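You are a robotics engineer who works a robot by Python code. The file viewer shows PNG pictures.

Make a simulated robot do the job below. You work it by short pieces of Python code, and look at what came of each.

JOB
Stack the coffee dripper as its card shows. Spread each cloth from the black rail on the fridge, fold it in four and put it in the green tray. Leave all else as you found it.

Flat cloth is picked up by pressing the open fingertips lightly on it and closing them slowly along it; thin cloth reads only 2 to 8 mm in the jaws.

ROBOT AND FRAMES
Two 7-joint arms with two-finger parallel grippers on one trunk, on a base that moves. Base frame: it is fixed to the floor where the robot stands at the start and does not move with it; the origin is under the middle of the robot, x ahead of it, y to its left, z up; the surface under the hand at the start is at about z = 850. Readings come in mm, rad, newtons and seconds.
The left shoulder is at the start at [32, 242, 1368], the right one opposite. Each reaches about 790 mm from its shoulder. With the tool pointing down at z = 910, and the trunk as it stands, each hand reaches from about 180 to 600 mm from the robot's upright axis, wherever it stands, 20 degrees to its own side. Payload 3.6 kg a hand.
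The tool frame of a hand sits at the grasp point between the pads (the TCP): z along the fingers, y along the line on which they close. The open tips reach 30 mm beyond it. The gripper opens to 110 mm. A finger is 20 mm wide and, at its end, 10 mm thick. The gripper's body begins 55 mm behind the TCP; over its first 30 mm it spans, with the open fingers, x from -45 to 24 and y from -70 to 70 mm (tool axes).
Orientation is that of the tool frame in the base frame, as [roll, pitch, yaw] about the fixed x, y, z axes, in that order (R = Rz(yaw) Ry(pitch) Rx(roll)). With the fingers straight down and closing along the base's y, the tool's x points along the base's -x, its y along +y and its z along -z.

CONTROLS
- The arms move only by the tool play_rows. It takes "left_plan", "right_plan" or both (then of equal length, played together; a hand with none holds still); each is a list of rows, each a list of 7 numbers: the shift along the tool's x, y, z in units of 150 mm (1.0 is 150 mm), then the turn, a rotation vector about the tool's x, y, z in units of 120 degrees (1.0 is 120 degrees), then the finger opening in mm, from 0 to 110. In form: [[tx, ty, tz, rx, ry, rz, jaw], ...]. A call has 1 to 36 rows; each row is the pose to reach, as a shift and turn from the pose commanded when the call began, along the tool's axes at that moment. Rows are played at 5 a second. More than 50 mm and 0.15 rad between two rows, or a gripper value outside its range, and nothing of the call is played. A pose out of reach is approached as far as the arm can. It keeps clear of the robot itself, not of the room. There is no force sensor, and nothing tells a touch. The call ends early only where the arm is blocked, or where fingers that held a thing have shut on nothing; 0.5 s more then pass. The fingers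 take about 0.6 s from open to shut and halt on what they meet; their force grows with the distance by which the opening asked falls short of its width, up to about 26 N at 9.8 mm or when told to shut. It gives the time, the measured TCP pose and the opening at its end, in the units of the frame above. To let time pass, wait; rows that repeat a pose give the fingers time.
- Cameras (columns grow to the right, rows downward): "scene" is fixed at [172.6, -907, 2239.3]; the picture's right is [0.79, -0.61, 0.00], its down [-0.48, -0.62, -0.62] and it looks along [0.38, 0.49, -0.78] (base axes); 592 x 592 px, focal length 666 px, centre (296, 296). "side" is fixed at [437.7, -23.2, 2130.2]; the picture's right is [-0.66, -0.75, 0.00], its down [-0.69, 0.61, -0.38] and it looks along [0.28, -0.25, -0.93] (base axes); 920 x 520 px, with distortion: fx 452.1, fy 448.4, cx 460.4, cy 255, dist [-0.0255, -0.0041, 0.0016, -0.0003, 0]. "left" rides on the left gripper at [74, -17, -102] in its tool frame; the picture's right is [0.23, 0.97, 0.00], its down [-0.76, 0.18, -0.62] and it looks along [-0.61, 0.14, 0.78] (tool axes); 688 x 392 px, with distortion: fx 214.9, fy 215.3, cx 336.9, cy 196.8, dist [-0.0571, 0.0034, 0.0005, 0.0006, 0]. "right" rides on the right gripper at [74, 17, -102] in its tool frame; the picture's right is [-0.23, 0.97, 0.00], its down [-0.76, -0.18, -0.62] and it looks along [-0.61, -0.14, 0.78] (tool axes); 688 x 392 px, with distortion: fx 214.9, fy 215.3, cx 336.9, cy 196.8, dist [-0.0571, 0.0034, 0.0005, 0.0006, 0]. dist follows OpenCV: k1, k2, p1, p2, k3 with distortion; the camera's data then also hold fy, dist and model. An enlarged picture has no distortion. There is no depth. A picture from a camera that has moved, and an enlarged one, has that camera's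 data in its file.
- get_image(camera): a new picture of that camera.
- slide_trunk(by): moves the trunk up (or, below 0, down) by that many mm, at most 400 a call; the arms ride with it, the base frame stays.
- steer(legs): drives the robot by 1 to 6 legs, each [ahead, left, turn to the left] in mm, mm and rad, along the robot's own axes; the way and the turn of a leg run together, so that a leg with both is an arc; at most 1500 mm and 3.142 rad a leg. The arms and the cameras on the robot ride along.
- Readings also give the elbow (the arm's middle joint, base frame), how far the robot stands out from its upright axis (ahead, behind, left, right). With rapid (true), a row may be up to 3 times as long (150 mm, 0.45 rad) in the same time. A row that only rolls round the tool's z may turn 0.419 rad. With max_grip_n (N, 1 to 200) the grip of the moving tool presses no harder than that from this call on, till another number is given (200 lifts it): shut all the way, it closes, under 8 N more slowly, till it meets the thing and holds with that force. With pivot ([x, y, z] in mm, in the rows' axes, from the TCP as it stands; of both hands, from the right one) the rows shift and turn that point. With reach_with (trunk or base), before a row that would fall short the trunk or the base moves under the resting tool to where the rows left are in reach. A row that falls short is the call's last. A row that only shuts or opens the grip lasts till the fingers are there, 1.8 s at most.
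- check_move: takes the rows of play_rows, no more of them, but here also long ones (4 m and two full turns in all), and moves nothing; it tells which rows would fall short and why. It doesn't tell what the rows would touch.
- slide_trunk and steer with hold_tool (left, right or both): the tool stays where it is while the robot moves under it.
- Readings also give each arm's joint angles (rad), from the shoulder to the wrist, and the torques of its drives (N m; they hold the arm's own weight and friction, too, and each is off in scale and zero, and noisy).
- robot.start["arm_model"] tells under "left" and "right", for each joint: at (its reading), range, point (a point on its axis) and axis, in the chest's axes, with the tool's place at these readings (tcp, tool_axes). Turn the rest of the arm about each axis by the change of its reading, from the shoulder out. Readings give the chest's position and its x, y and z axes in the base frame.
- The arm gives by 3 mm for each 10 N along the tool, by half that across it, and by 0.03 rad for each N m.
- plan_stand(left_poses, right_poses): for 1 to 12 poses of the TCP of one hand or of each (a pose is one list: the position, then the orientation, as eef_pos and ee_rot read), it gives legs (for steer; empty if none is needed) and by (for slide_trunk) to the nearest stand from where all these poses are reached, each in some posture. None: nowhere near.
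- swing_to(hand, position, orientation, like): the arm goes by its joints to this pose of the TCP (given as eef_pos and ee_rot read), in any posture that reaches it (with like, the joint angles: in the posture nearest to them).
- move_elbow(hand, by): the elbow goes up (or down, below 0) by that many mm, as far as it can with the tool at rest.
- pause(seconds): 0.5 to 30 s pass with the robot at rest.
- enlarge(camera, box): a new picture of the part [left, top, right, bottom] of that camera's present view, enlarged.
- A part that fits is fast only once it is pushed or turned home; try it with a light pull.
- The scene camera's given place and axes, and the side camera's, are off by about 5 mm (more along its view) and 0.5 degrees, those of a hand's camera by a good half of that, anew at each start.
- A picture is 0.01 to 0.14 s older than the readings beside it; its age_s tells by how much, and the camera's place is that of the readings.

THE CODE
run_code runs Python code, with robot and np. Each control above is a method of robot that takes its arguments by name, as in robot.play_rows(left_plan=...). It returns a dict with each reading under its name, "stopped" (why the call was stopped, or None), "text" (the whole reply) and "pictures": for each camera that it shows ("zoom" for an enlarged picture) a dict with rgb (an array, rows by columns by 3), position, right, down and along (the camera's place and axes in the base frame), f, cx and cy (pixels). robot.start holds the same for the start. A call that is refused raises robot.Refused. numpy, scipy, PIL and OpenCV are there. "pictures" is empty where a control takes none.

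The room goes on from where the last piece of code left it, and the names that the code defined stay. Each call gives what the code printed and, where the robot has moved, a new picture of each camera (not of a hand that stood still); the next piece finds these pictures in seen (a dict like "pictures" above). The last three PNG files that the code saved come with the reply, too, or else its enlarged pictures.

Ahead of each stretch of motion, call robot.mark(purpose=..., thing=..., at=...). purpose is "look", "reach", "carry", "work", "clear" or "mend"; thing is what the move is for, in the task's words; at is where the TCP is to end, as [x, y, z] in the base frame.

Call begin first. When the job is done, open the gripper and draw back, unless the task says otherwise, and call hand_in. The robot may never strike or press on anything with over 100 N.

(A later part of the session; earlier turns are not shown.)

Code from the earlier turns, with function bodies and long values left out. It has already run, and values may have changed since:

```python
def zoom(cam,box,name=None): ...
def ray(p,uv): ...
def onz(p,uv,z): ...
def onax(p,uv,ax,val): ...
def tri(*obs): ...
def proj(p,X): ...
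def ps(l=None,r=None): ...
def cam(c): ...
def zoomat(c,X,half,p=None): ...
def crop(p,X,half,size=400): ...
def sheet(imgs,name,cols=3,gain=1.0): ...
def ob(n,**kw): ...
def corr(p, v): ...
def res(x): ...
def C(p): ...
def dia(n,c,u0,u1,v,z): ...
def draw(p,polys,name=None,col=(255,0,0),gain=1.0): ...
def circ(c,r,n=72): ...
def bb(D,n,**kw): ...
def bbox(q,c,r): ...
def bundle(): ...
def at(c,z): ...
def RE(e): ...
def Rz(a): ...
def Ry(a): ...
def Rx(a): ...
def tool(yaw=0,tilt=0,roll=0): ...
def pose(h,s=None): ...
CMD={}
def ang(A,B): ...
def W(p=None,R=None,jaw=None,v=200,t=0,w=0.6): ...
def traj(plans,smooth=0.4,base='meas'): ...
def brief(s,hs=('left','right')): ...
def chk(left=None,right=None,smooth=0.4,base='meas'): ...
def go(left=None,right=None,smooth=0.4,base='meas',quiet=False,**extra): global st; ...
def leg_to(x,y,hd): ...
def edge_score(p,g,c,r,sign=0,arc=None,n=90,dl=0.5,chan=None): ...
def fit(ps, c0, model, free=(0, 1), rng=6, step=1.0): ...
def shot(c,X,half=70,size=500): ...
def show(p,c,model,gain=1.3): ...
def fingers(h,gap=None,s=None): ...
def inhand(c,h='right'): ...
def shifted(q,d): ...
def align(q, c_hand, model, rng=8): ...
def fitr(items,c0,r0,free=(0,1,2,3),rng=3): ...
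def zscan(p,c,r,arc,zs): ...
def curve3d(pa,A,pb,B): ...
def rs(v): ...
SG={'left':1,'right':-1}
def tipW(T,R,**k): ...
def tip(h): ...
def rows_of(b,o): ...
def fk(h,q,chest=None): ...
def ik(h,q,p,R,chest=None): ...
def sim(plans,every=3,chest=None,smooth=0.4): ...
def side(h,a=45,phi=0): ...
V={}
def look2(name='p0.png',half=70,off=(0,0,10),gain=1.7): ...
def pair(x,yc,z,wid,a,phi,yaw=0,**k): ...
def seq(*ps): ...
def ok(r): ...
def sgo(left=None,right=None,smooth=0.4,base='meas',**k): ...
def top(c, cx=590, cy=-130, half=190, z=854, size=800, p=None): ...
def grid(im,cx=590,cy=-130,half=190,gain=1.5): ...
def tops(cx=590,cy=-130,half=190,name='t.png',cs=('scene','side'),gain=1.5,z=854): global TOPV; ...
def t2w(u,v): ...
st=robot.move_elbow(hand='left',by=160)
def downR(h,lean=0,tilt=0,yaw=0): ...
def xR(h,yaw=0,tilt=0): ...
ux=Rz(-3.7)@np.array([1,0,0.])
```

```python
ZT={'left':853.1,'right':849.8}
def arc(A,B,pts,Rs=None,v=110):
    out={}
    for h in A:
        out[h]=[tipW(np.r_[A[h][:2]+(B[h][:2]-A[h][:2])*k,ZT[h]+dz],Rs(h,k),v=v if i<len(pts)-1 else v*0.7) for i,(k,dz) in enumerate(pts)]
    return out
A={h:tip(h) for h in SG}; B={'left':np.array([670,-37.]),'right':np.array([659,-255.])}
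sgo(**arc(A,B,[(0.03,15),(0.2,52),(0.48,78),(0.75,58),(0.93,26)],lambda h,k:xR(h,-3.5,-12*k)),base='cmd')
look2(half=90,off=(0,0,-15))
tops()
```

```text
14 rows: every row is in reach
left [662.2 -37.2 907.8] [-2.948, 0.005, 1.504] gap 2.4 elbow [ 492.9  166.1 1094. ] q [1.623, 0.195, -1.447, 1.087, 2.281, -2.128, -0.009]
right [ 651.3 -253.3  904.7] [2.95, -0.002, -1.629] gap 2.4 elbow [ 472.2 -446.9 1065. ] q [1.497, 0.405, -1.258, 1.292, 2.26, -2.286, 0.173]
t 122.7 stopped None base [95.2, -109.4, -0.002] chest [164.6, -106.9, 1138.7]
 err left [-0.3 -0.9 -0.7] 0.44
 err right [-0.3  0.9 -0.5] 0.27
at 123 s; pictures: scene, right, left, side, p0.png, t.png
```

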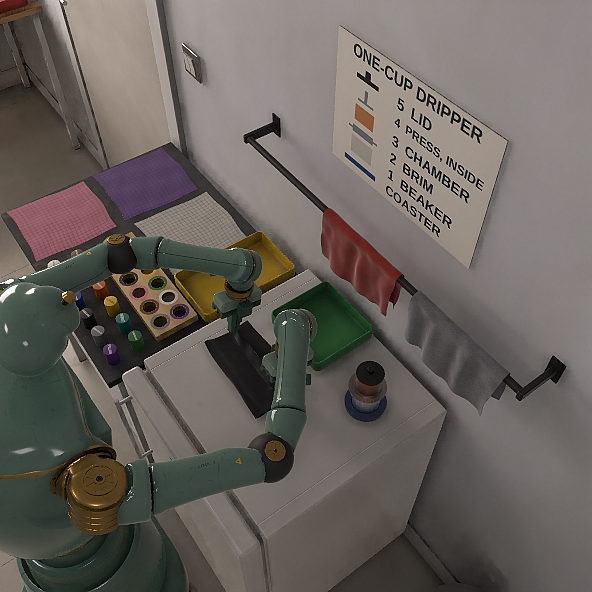

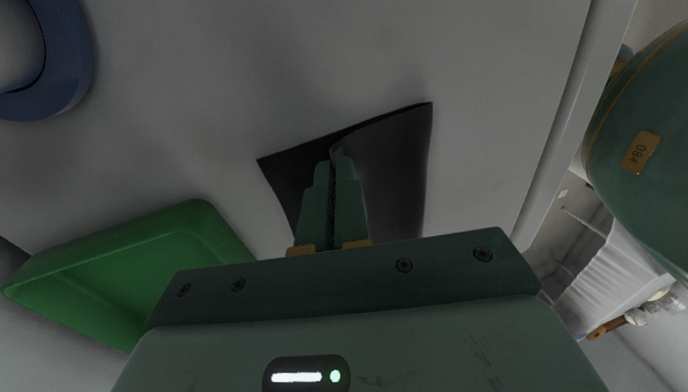

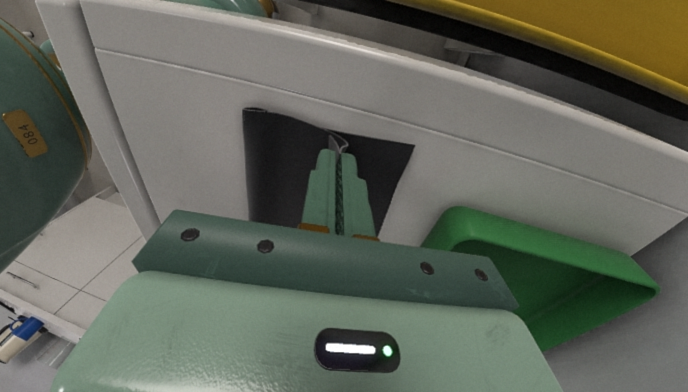

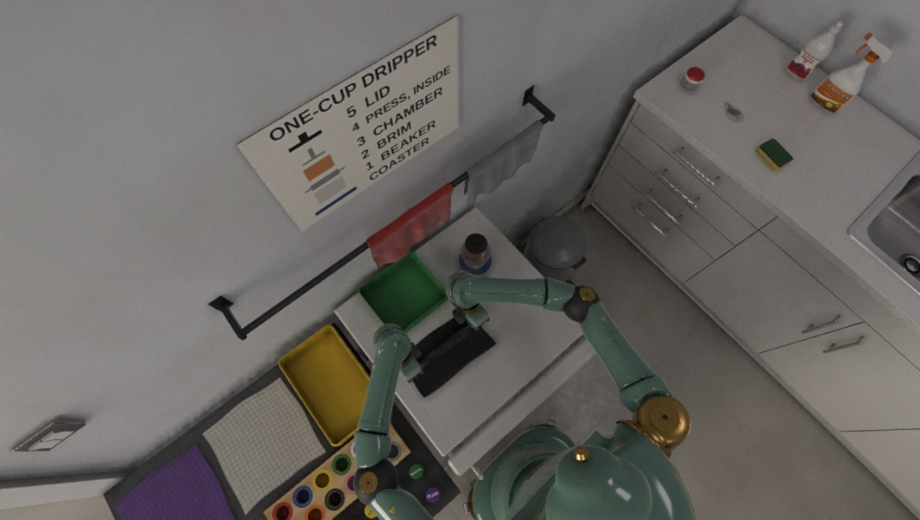

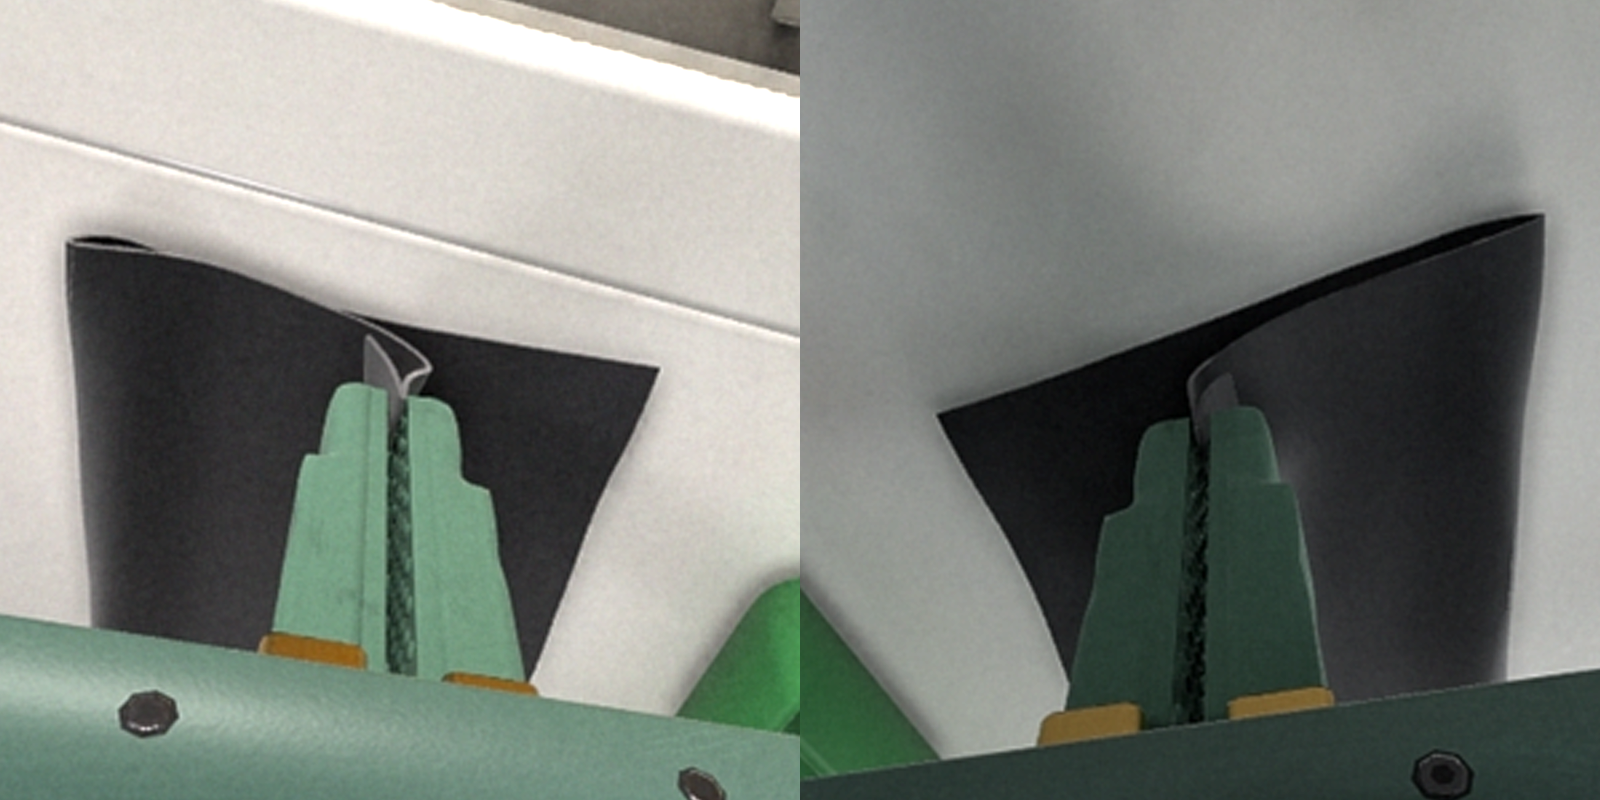

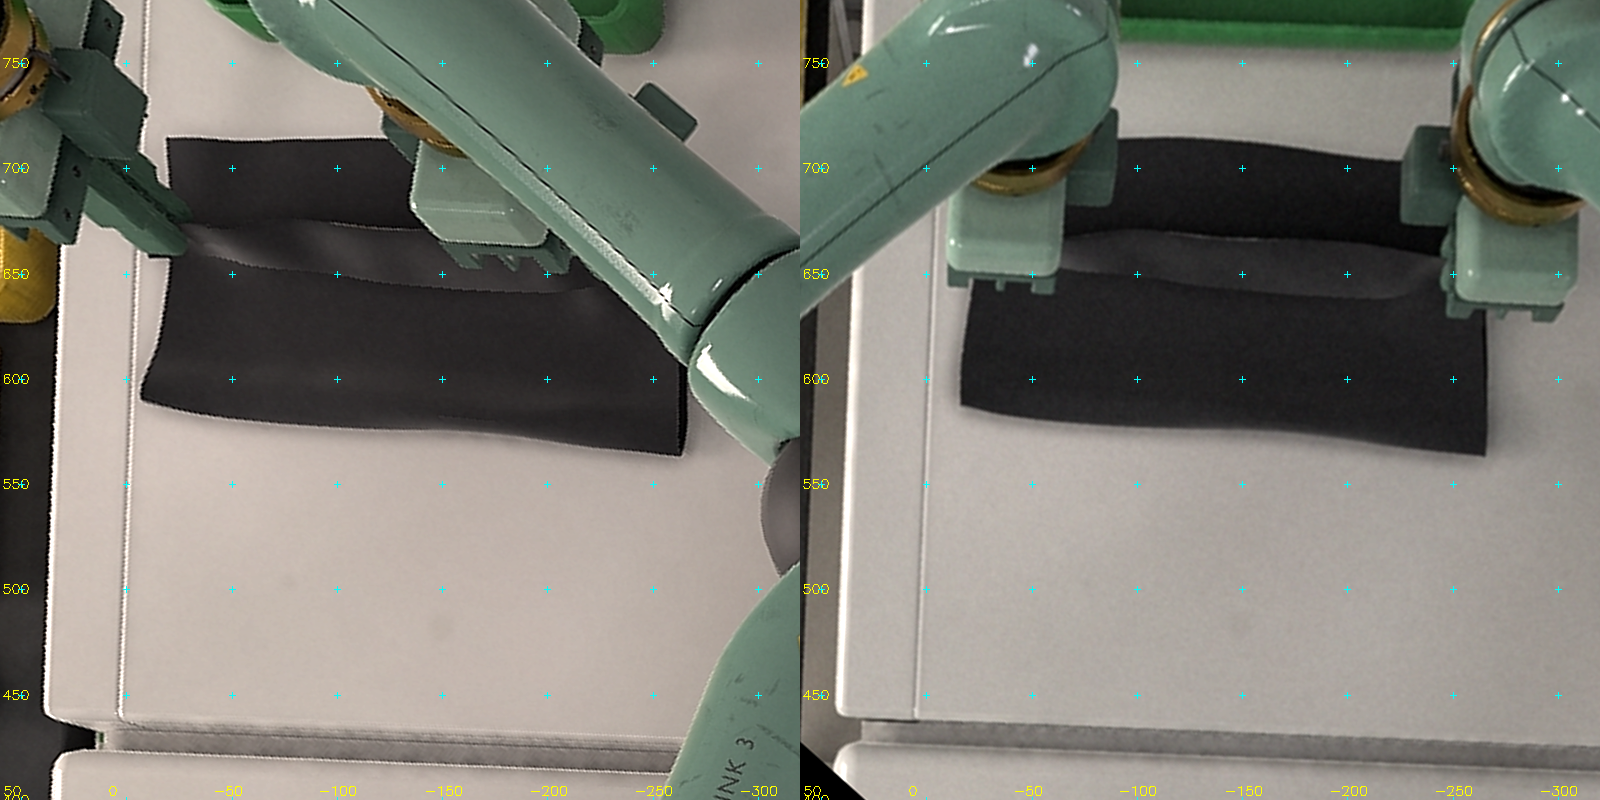

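```python
def prof(p,uvs,y):
    Pn=np.array([onax(p,uv,1,y) for uv in uvs]); print(Pn.round(1).tolist(),'len',np.linalg.norm(np.diff(Pn,axis=0),axis=1).sum().round(1))
print('left corner',onz(V['left'],(659,368),852),'crease',onz(V['left'],(68,243),855),'tip',tip('left'))
for y in (-17,-21): prof(V['left'],[(68,243),(180,252),(280,285),(380,328),(428,367),(408,388)],y)
print('right corner',onz(V['right'],(137,413),849),'crease',onz(V['right'],(743,214),852),'tip',tip('right'))
for y in (-265,-268): prof(V['right'],[(743,214),(660,254),(560,289),(460,328),(392,378),(394,415)],y)
sheet([shot('scene',[630,-20,862],90,800)['rgb'],shot('left',tip('left')+[-30,10,-15],55,800)['rgb']],'p1.png',2,1.9)
```

```text
left corner [710.8 -18.9 852. ] crease [576.5 -20.3 855. ] tip [656.4 -37.  878.4]
[[581.7, -17.0, 863.6], [602.3, -17.0, 853.9], [627.1, -17.0, 859.7], [651.2, -17.0, 870.4], [663.0, -17.0, 883.4], [661.0, -17.0, 893.9]] len 103.0
[[575.4, -21.0, 853.2], [597.4, -21.0, 842.7], [624.0, -21.0, 849.0], [649.9, -21.0, 860.4], [662.5, -21.0, 874.4], [660.3, -21.0, 885.6]] len 110.3
right corner [ 700.  -272.2  849. ] crease [ 560.1 -269.   852. ] tip [ 645.6 -253.   875.2]
[[554.5, -265.0, 842.5], [577.4, -265.0, 847.8], [601.1, -265.0, 847.2], [625.6, -265.0, 848.6], [644.2, -265.0, 861.1], [646.7, -265.0, 877.1]] len 110.3
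[[558.7, -268.0, 849.7], [580.6, -268.0, 854.8], [603.2, -268.0, 854.2], [626.7, -268.0, 855.6], [644.4, -268.0, 867.5], [646.8, -268.0, 882.7]] len 105.4
at 123 s; pictures: p1.png
```

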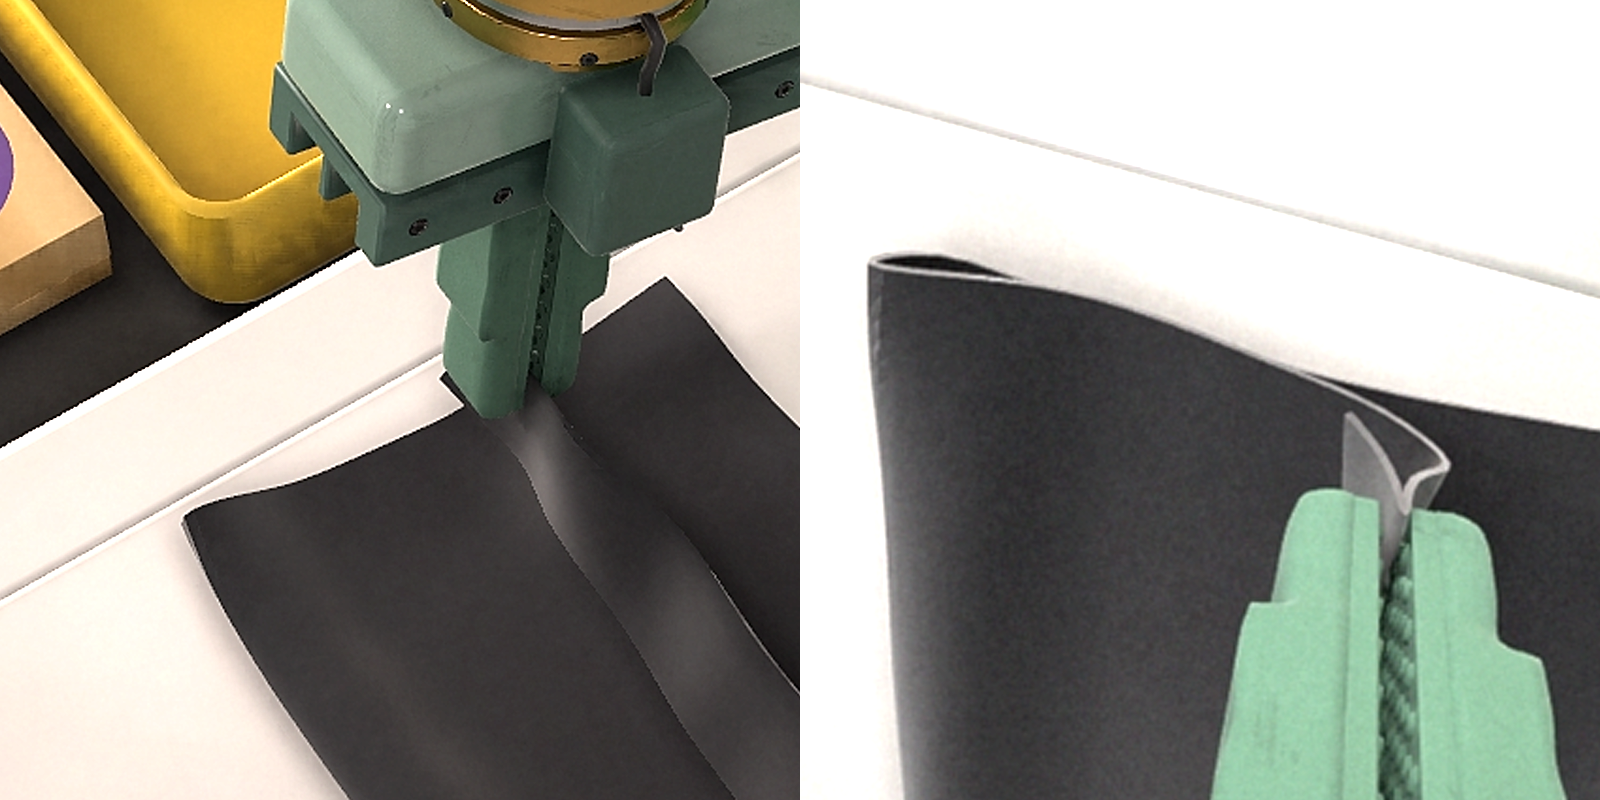

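```python
B={'left':np.array([664,-38.]),'right':np.array([660,-256.])}
sgo(**{h:[tipW(np.r_[B[h],ZT[h]+14],xR(h,-3.5,-14),v=40)] for h in SG},smooth=0.2,quiet=True)
go(**{h:[tipW(np.r_[B[h]+[16,-1],ZT[h]+14],xR(h,-3.5,-12),jaw=26,t=0.8)] for h in SG},smooth=0.2)
look2(half=70,off=(0,0,-10))
tops()
```

```text
4 rows: every row is in reach
left [686.1 -39.8 896.2] [-2.928, 0.003, 1.51] gap 26.4 elbow [ 494.   131.9 1090.8] q [1.611, 0.087, -1.428, 0.836, 2.248, -2.14, -0.14]
right [ 682.8 -258.   893.2] [2.927, 0.001, -1.637] gap 26.4 elbow [ 480.  -418.  1064.1] q [1.497, 0.307, -1.223, 1.04, 2.199, -2.29, 0.023]
t 125.9 stopped None base [95.2, -109.4, -0.002] chest [164.5, -107.1, 1138.7]
 err left [-0.1 -0.4 -0.2] 0.29
 err right [ 0.6 -0.6  0.1] 0.42
at 126 s; pictures: scene, right, left, side, p0.png, t.png
```

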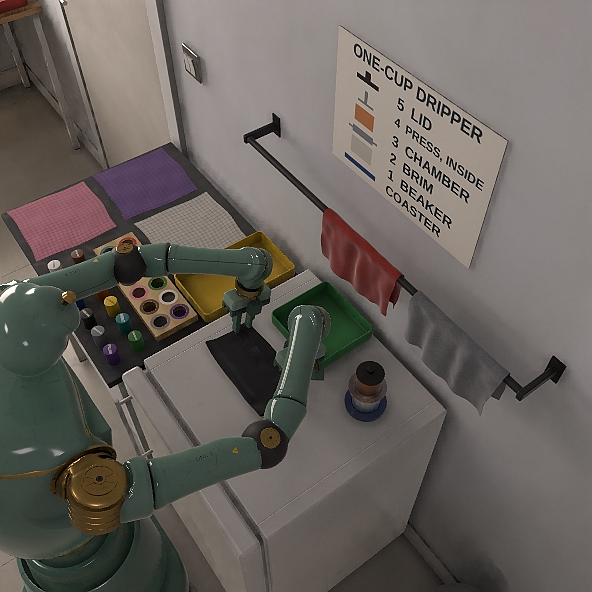

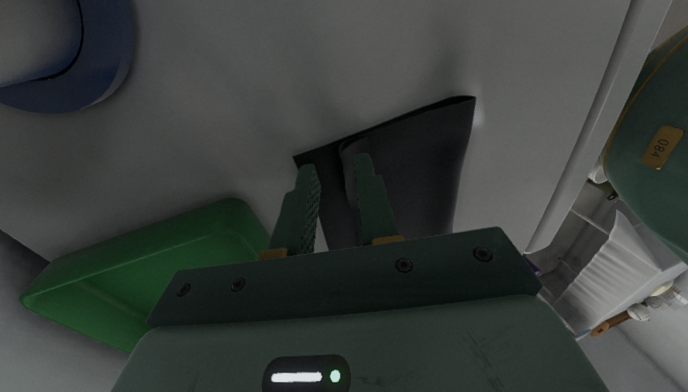

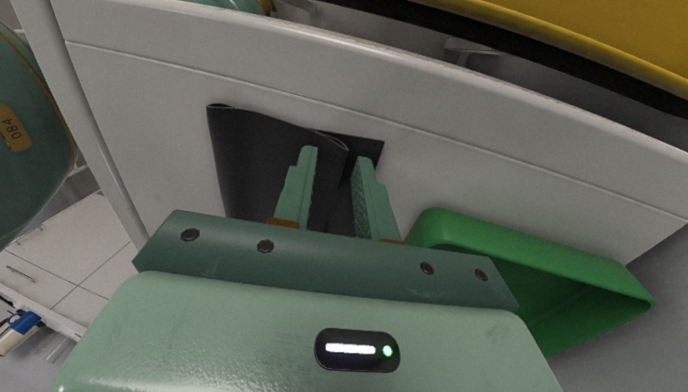

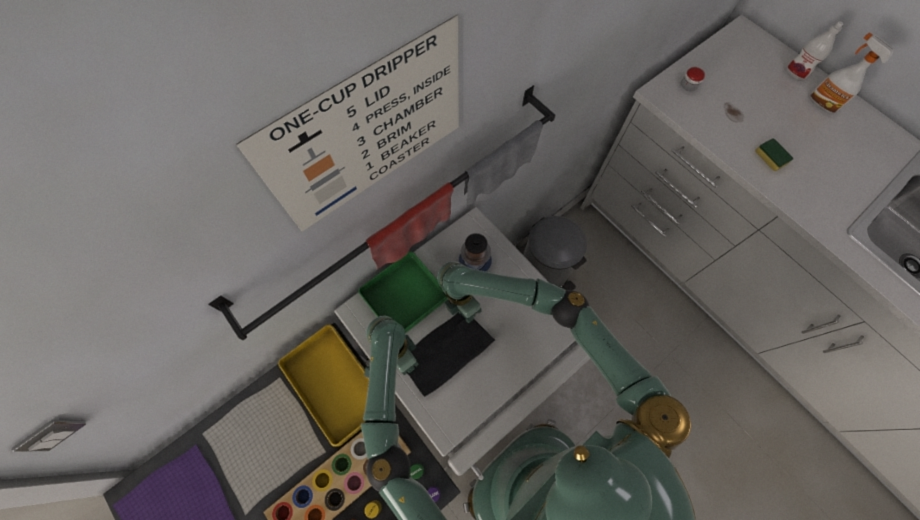

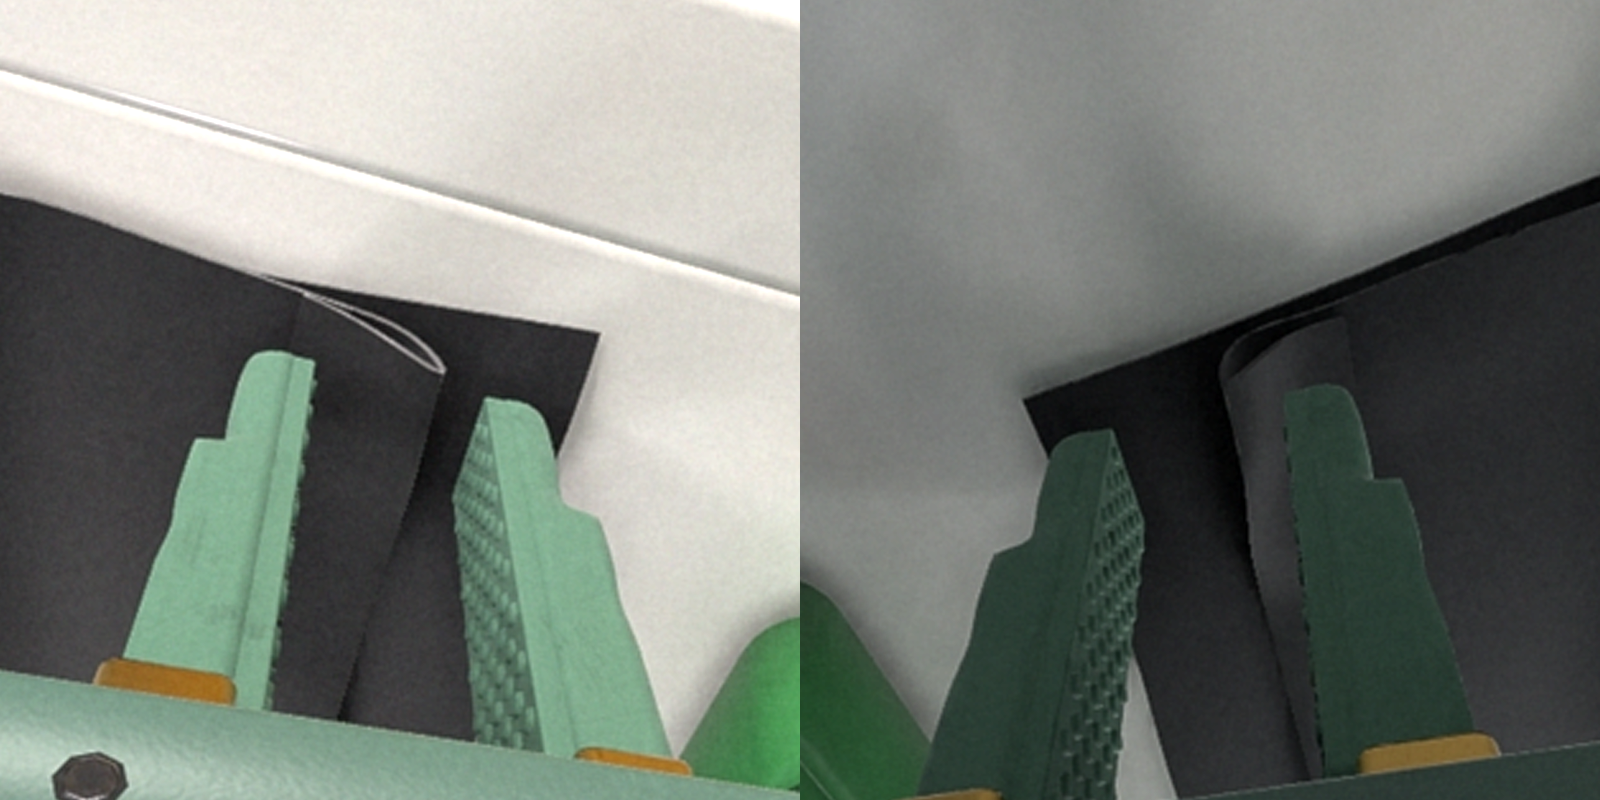

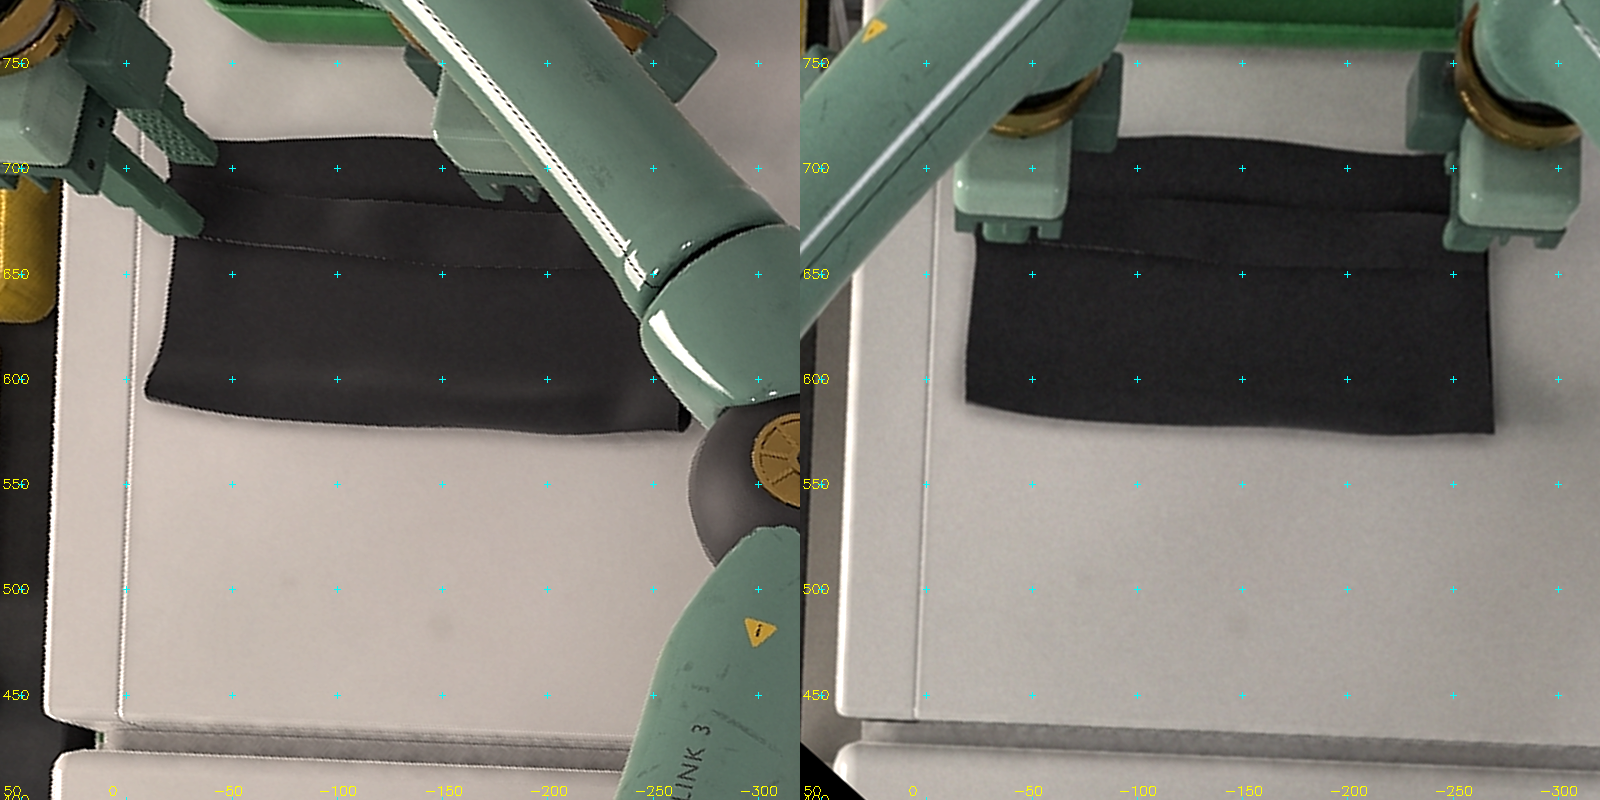

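```python
robot.mark(purpose='mend',thing='black cloth (turned-back hem)',at=[715,-82,884])
E={'left':np.array([658.5,-80.]),'right':np.array([650.5,-210.])}
def nearW(h,xy,z,R,jaw,**k):
    # put the middle of the near finger's end face at xy, z
    n=R[:,1]*np.sign(-R[0,1]); return tipW(np.r_[xy,z]-n*(jaw/2+5),R,jaw=jaw,**k)
RH={h:xR(h,-4,10) for h in SG}
sgo(**{h:[nearW(h,E[h]+[3,0],ZT[h]+18,RH[h],28,v=80),nearW(h,E[h]+[3,0],ZT[h]+2.5,RH[h],28,v=25)] for h in SG})
look2(half=70,off=(0,0,-5))
```

```text
9 rows: every row is in reach
left [675.  -80.8 889. ] [2.969, 0.0, 1.505] gap 26.4 elbow [ 488.9  167.1 1072.1] q [1.546, 0.199, -1.433, 1.326, 1.773, -1.843, 0.059]
right [ 666.6 -210.5  884.9] [-2.972, 0.0, -1.642] gap 26.4 elbow [ 462.8 -438.  1030.9] q [1.372, 0.374, -1.201, 1.51, 1.73, -2.063, 0.202]
t 128.1 stopped None base [95.2, -109.4, -0.002] chest [163.9, -106.9, 1139.6]
 err left [0.  0.1 0.6] 0.26
 err right [-0.4  0.4 -0.2] 0.29
at 128 s; pictures: scene, right, left, side, p0.png
```

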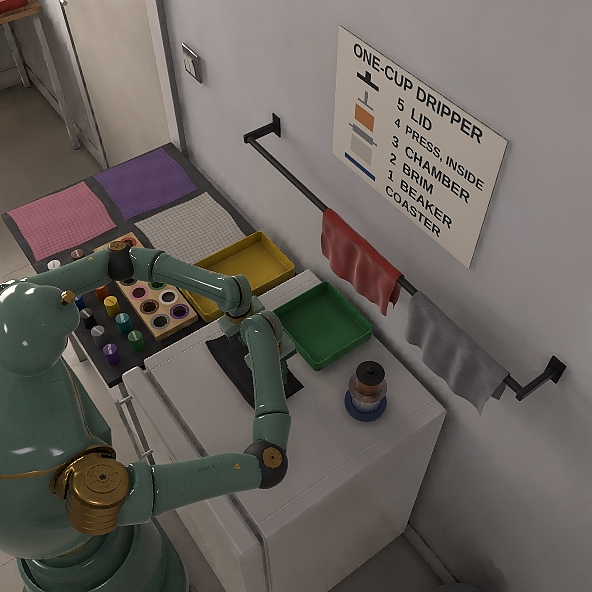

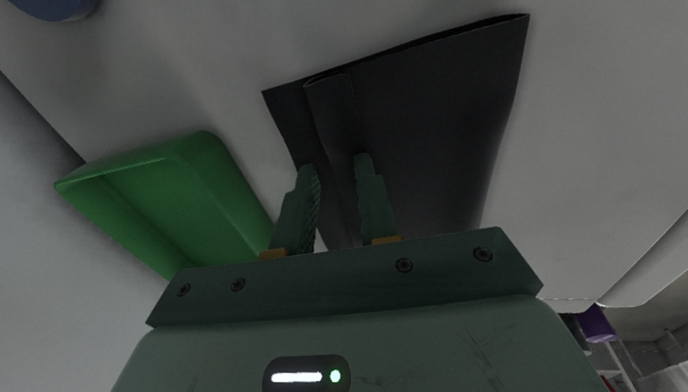

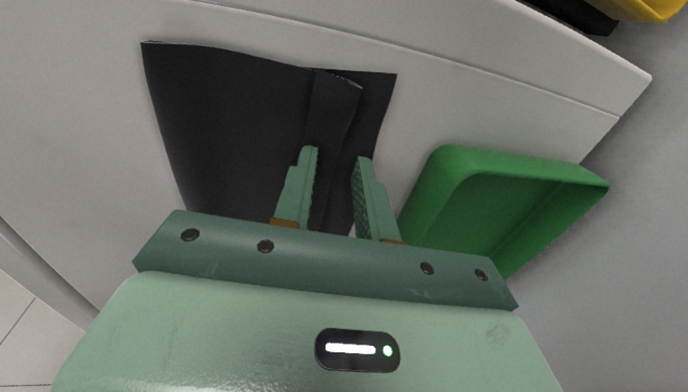

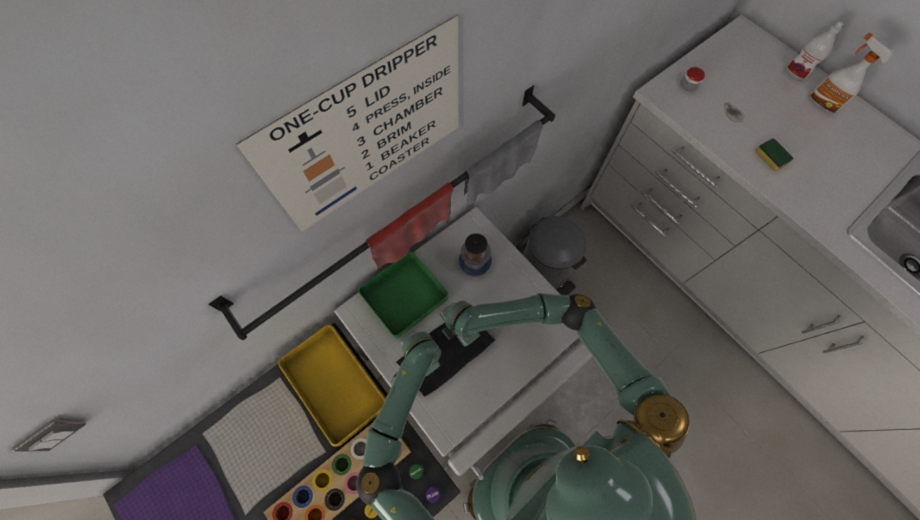

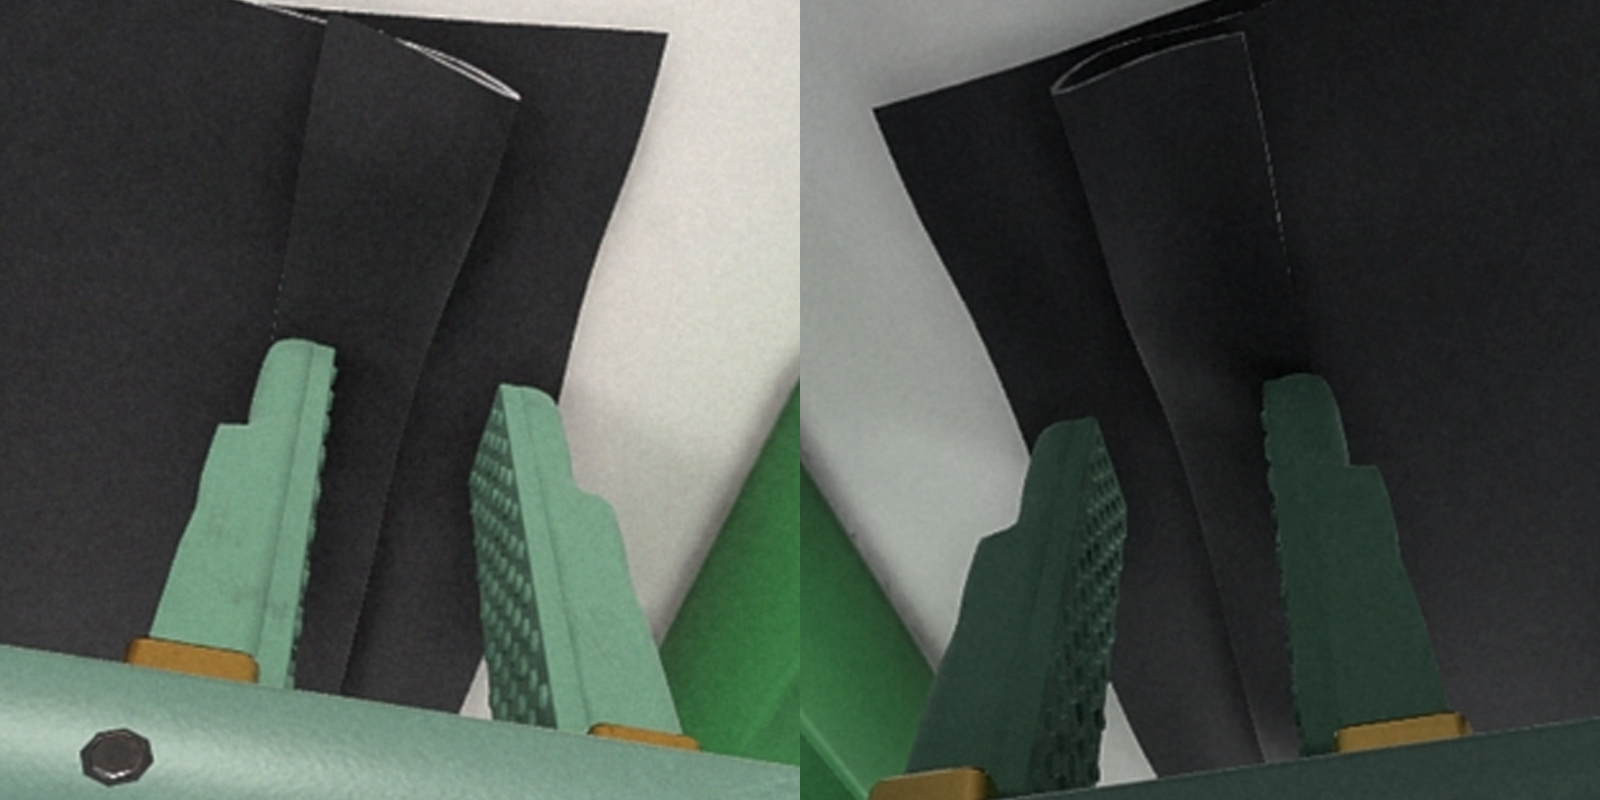

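```python
go(left=[W(CMD['left'][0]+[1,0,-0.8],v=15)],right=[W(CMD['right'][0]+[4,0,-1.5],v=15)],smooth=0,base='cmd')
ux=Rz(-4)@np.array([1,0,0.])
go(**{h:[W(CMD[h][0]+18*ux,v=25)] for h in SG},smooth=0,base='cmd')
look2(half=80,off=(0,0,-5))
```

```text
left [675.5 -80.8 888.5] [2.971, 0.0, 1.505] gap 26.4 elbow [ 488.9  167.1 1072.1] q [1.546, 0.197, -1.431, 1.321, 1.773, -1.843, 0.054]
right [ 671.3 -210.2  883.7] [-2.972, -0.002, -1.642] gap 26.4 elbow [ 463.9 -435.  1030.9] q [1.372, 0.363, -1.196, 1.484, 1.721, -2.056, 0.183]
t 128.8 stopped None base [95.2, -109.4, -0.002] chest [163.8, -106.9, 1139.6]
 err left [-0.5  0.1  0.9] 0.32
 err right [0.3 0.7 0.1] 0.32
left [694.  -81.8 888.6] [2.972, 0.0, 1.506] gap 26.4 elbow [ 489.9  154.1 1072.9] q [1.546, 0.155, -1.414, 1.21, 1.761, -1.827, -0.024]
right [ 688.4 -211.9  884.1] [-2.964, 0.001, -1.641] gap 26.4 elbow [ 466.9 -427.  1032. ] q [1.379, 0.335, -1.178, 1.401, 1.688, -2.03, 0.11]
t 129.8 stopped None base [95.2, -109.4, -0.002] chest [163.8, -107.0, 1139.6]
 err left [0.1 0.4 1. ] 0.4
 err right [-0.5  0.3  0.5] 0.19
at 130 s; pictures: scene, right, left, side, p0.png
```

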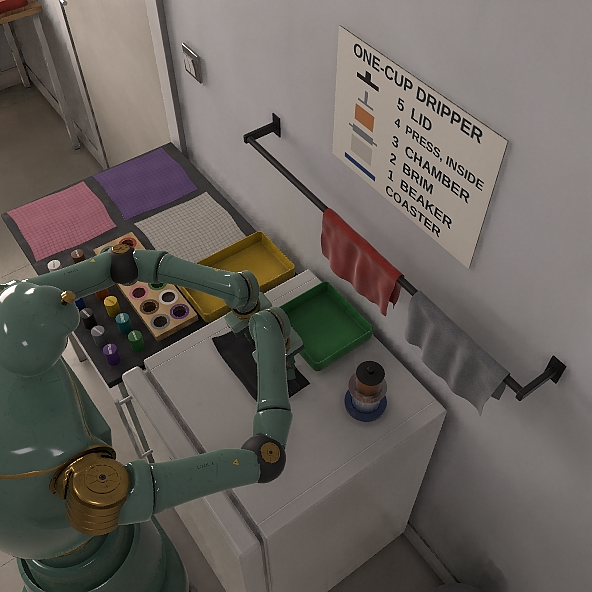

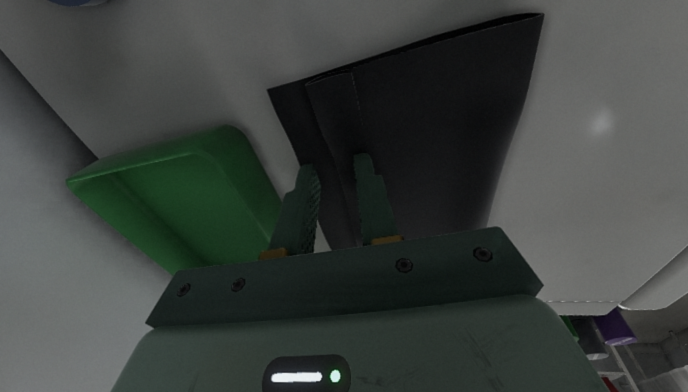

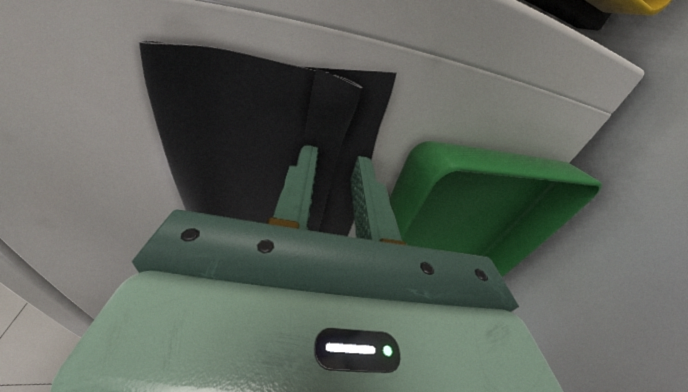

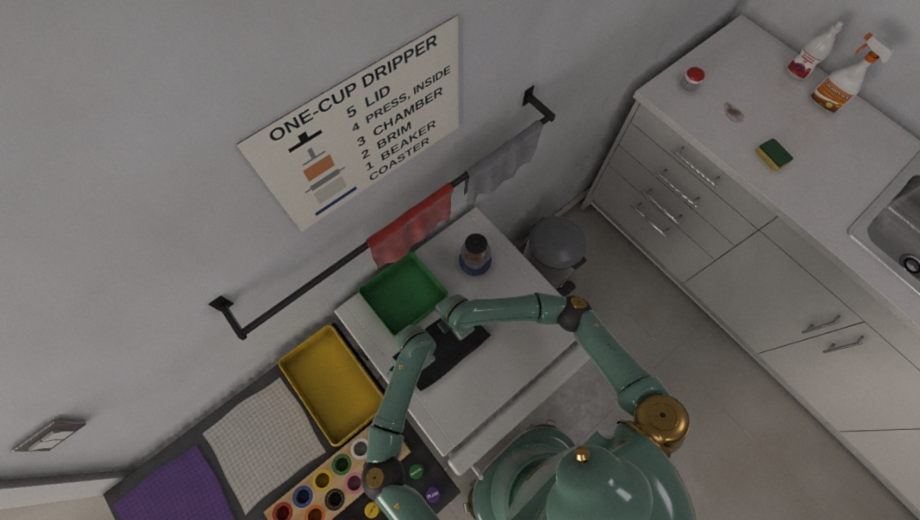

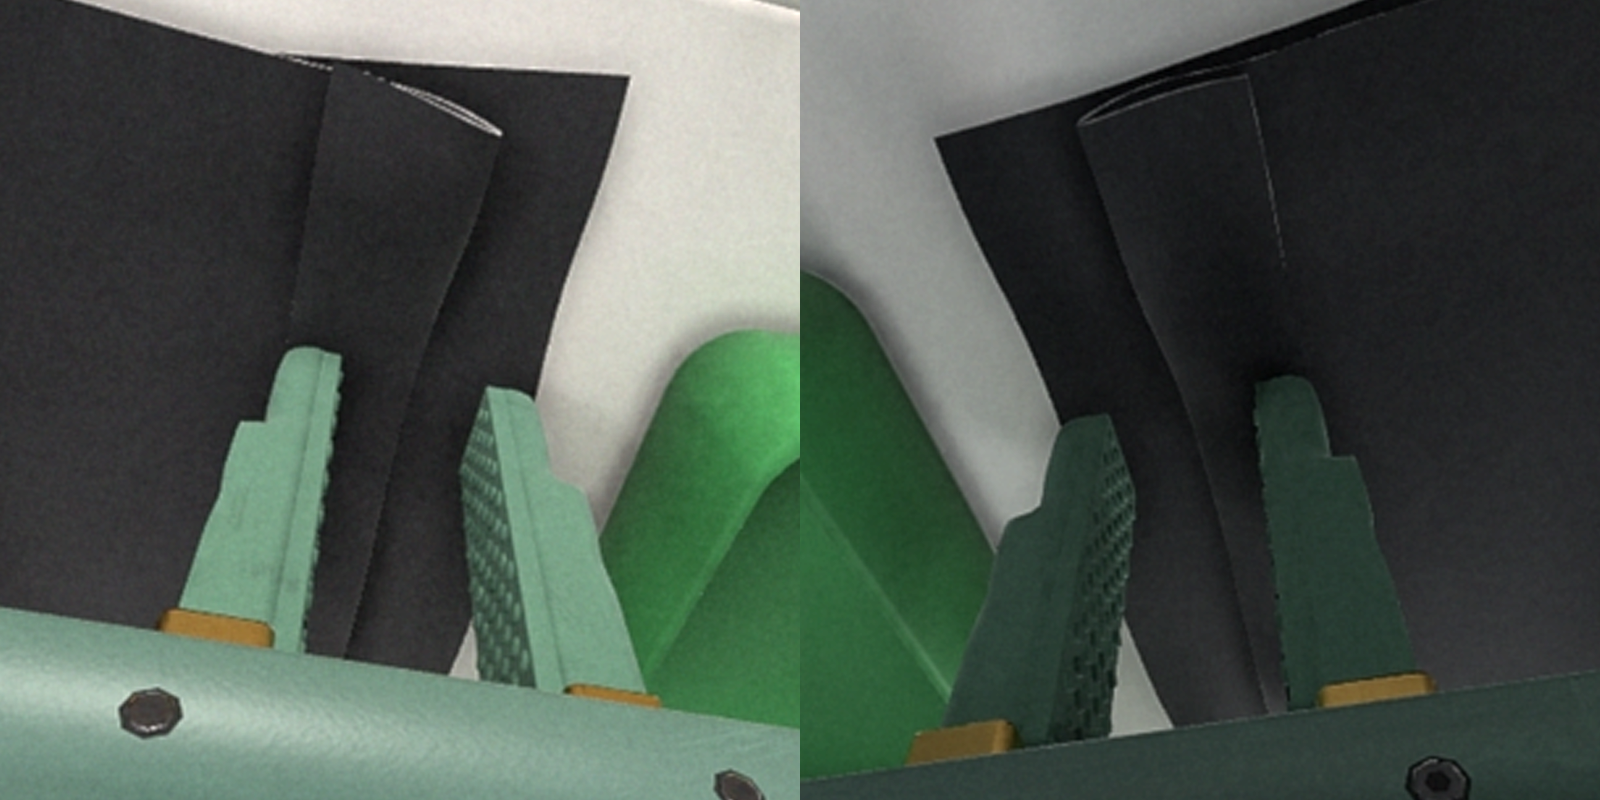

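```python
robot.mark(purpose='mend',thing='black cloth (turned-back hem)',at=[615,-40,884])
E={'left':np.array([612,-40.]),'right':np.array([603,-259.])}
sgo(**{h:[W(pose(h)[0]+[-3,0,20],v=80),tipW(np.r_[E[h],ZT[h]+25],xR(h,-3,0),jaw=32,v=120)] for h in SG})
look2(half=90,off=(20,0,-25))
tops()
```

```text
8 rows: every row is in reach
left [612.  -39.2 907. ] [3.135, 0.0, 1.511] gap 32.4 elbow [ 480.9  220.1 1089. ] q [1.599, 0.372, -1.468, 1.59, 2.056, -1.969, 0.225]
right [ 604.  -258.9  904.4] [3.136, -0.004, -1.627] gap 32.4 elbow [ 444.9 -496.1 1051. ] q [1.419, 0.576, -1.237, 1.731, 2.073, -2.185, 0.333]
t 131.9 stopped None base [95.2, -109.4, -0.002] chest [164.0, -107.0, 1139.7]
 err left [ 0.   0.8 -1.1] 0.57
 err right [ 1.   0.1 -0.4] 0.45
at 132 s; pictures: scene, right, left, side, p0.png, t.png
```

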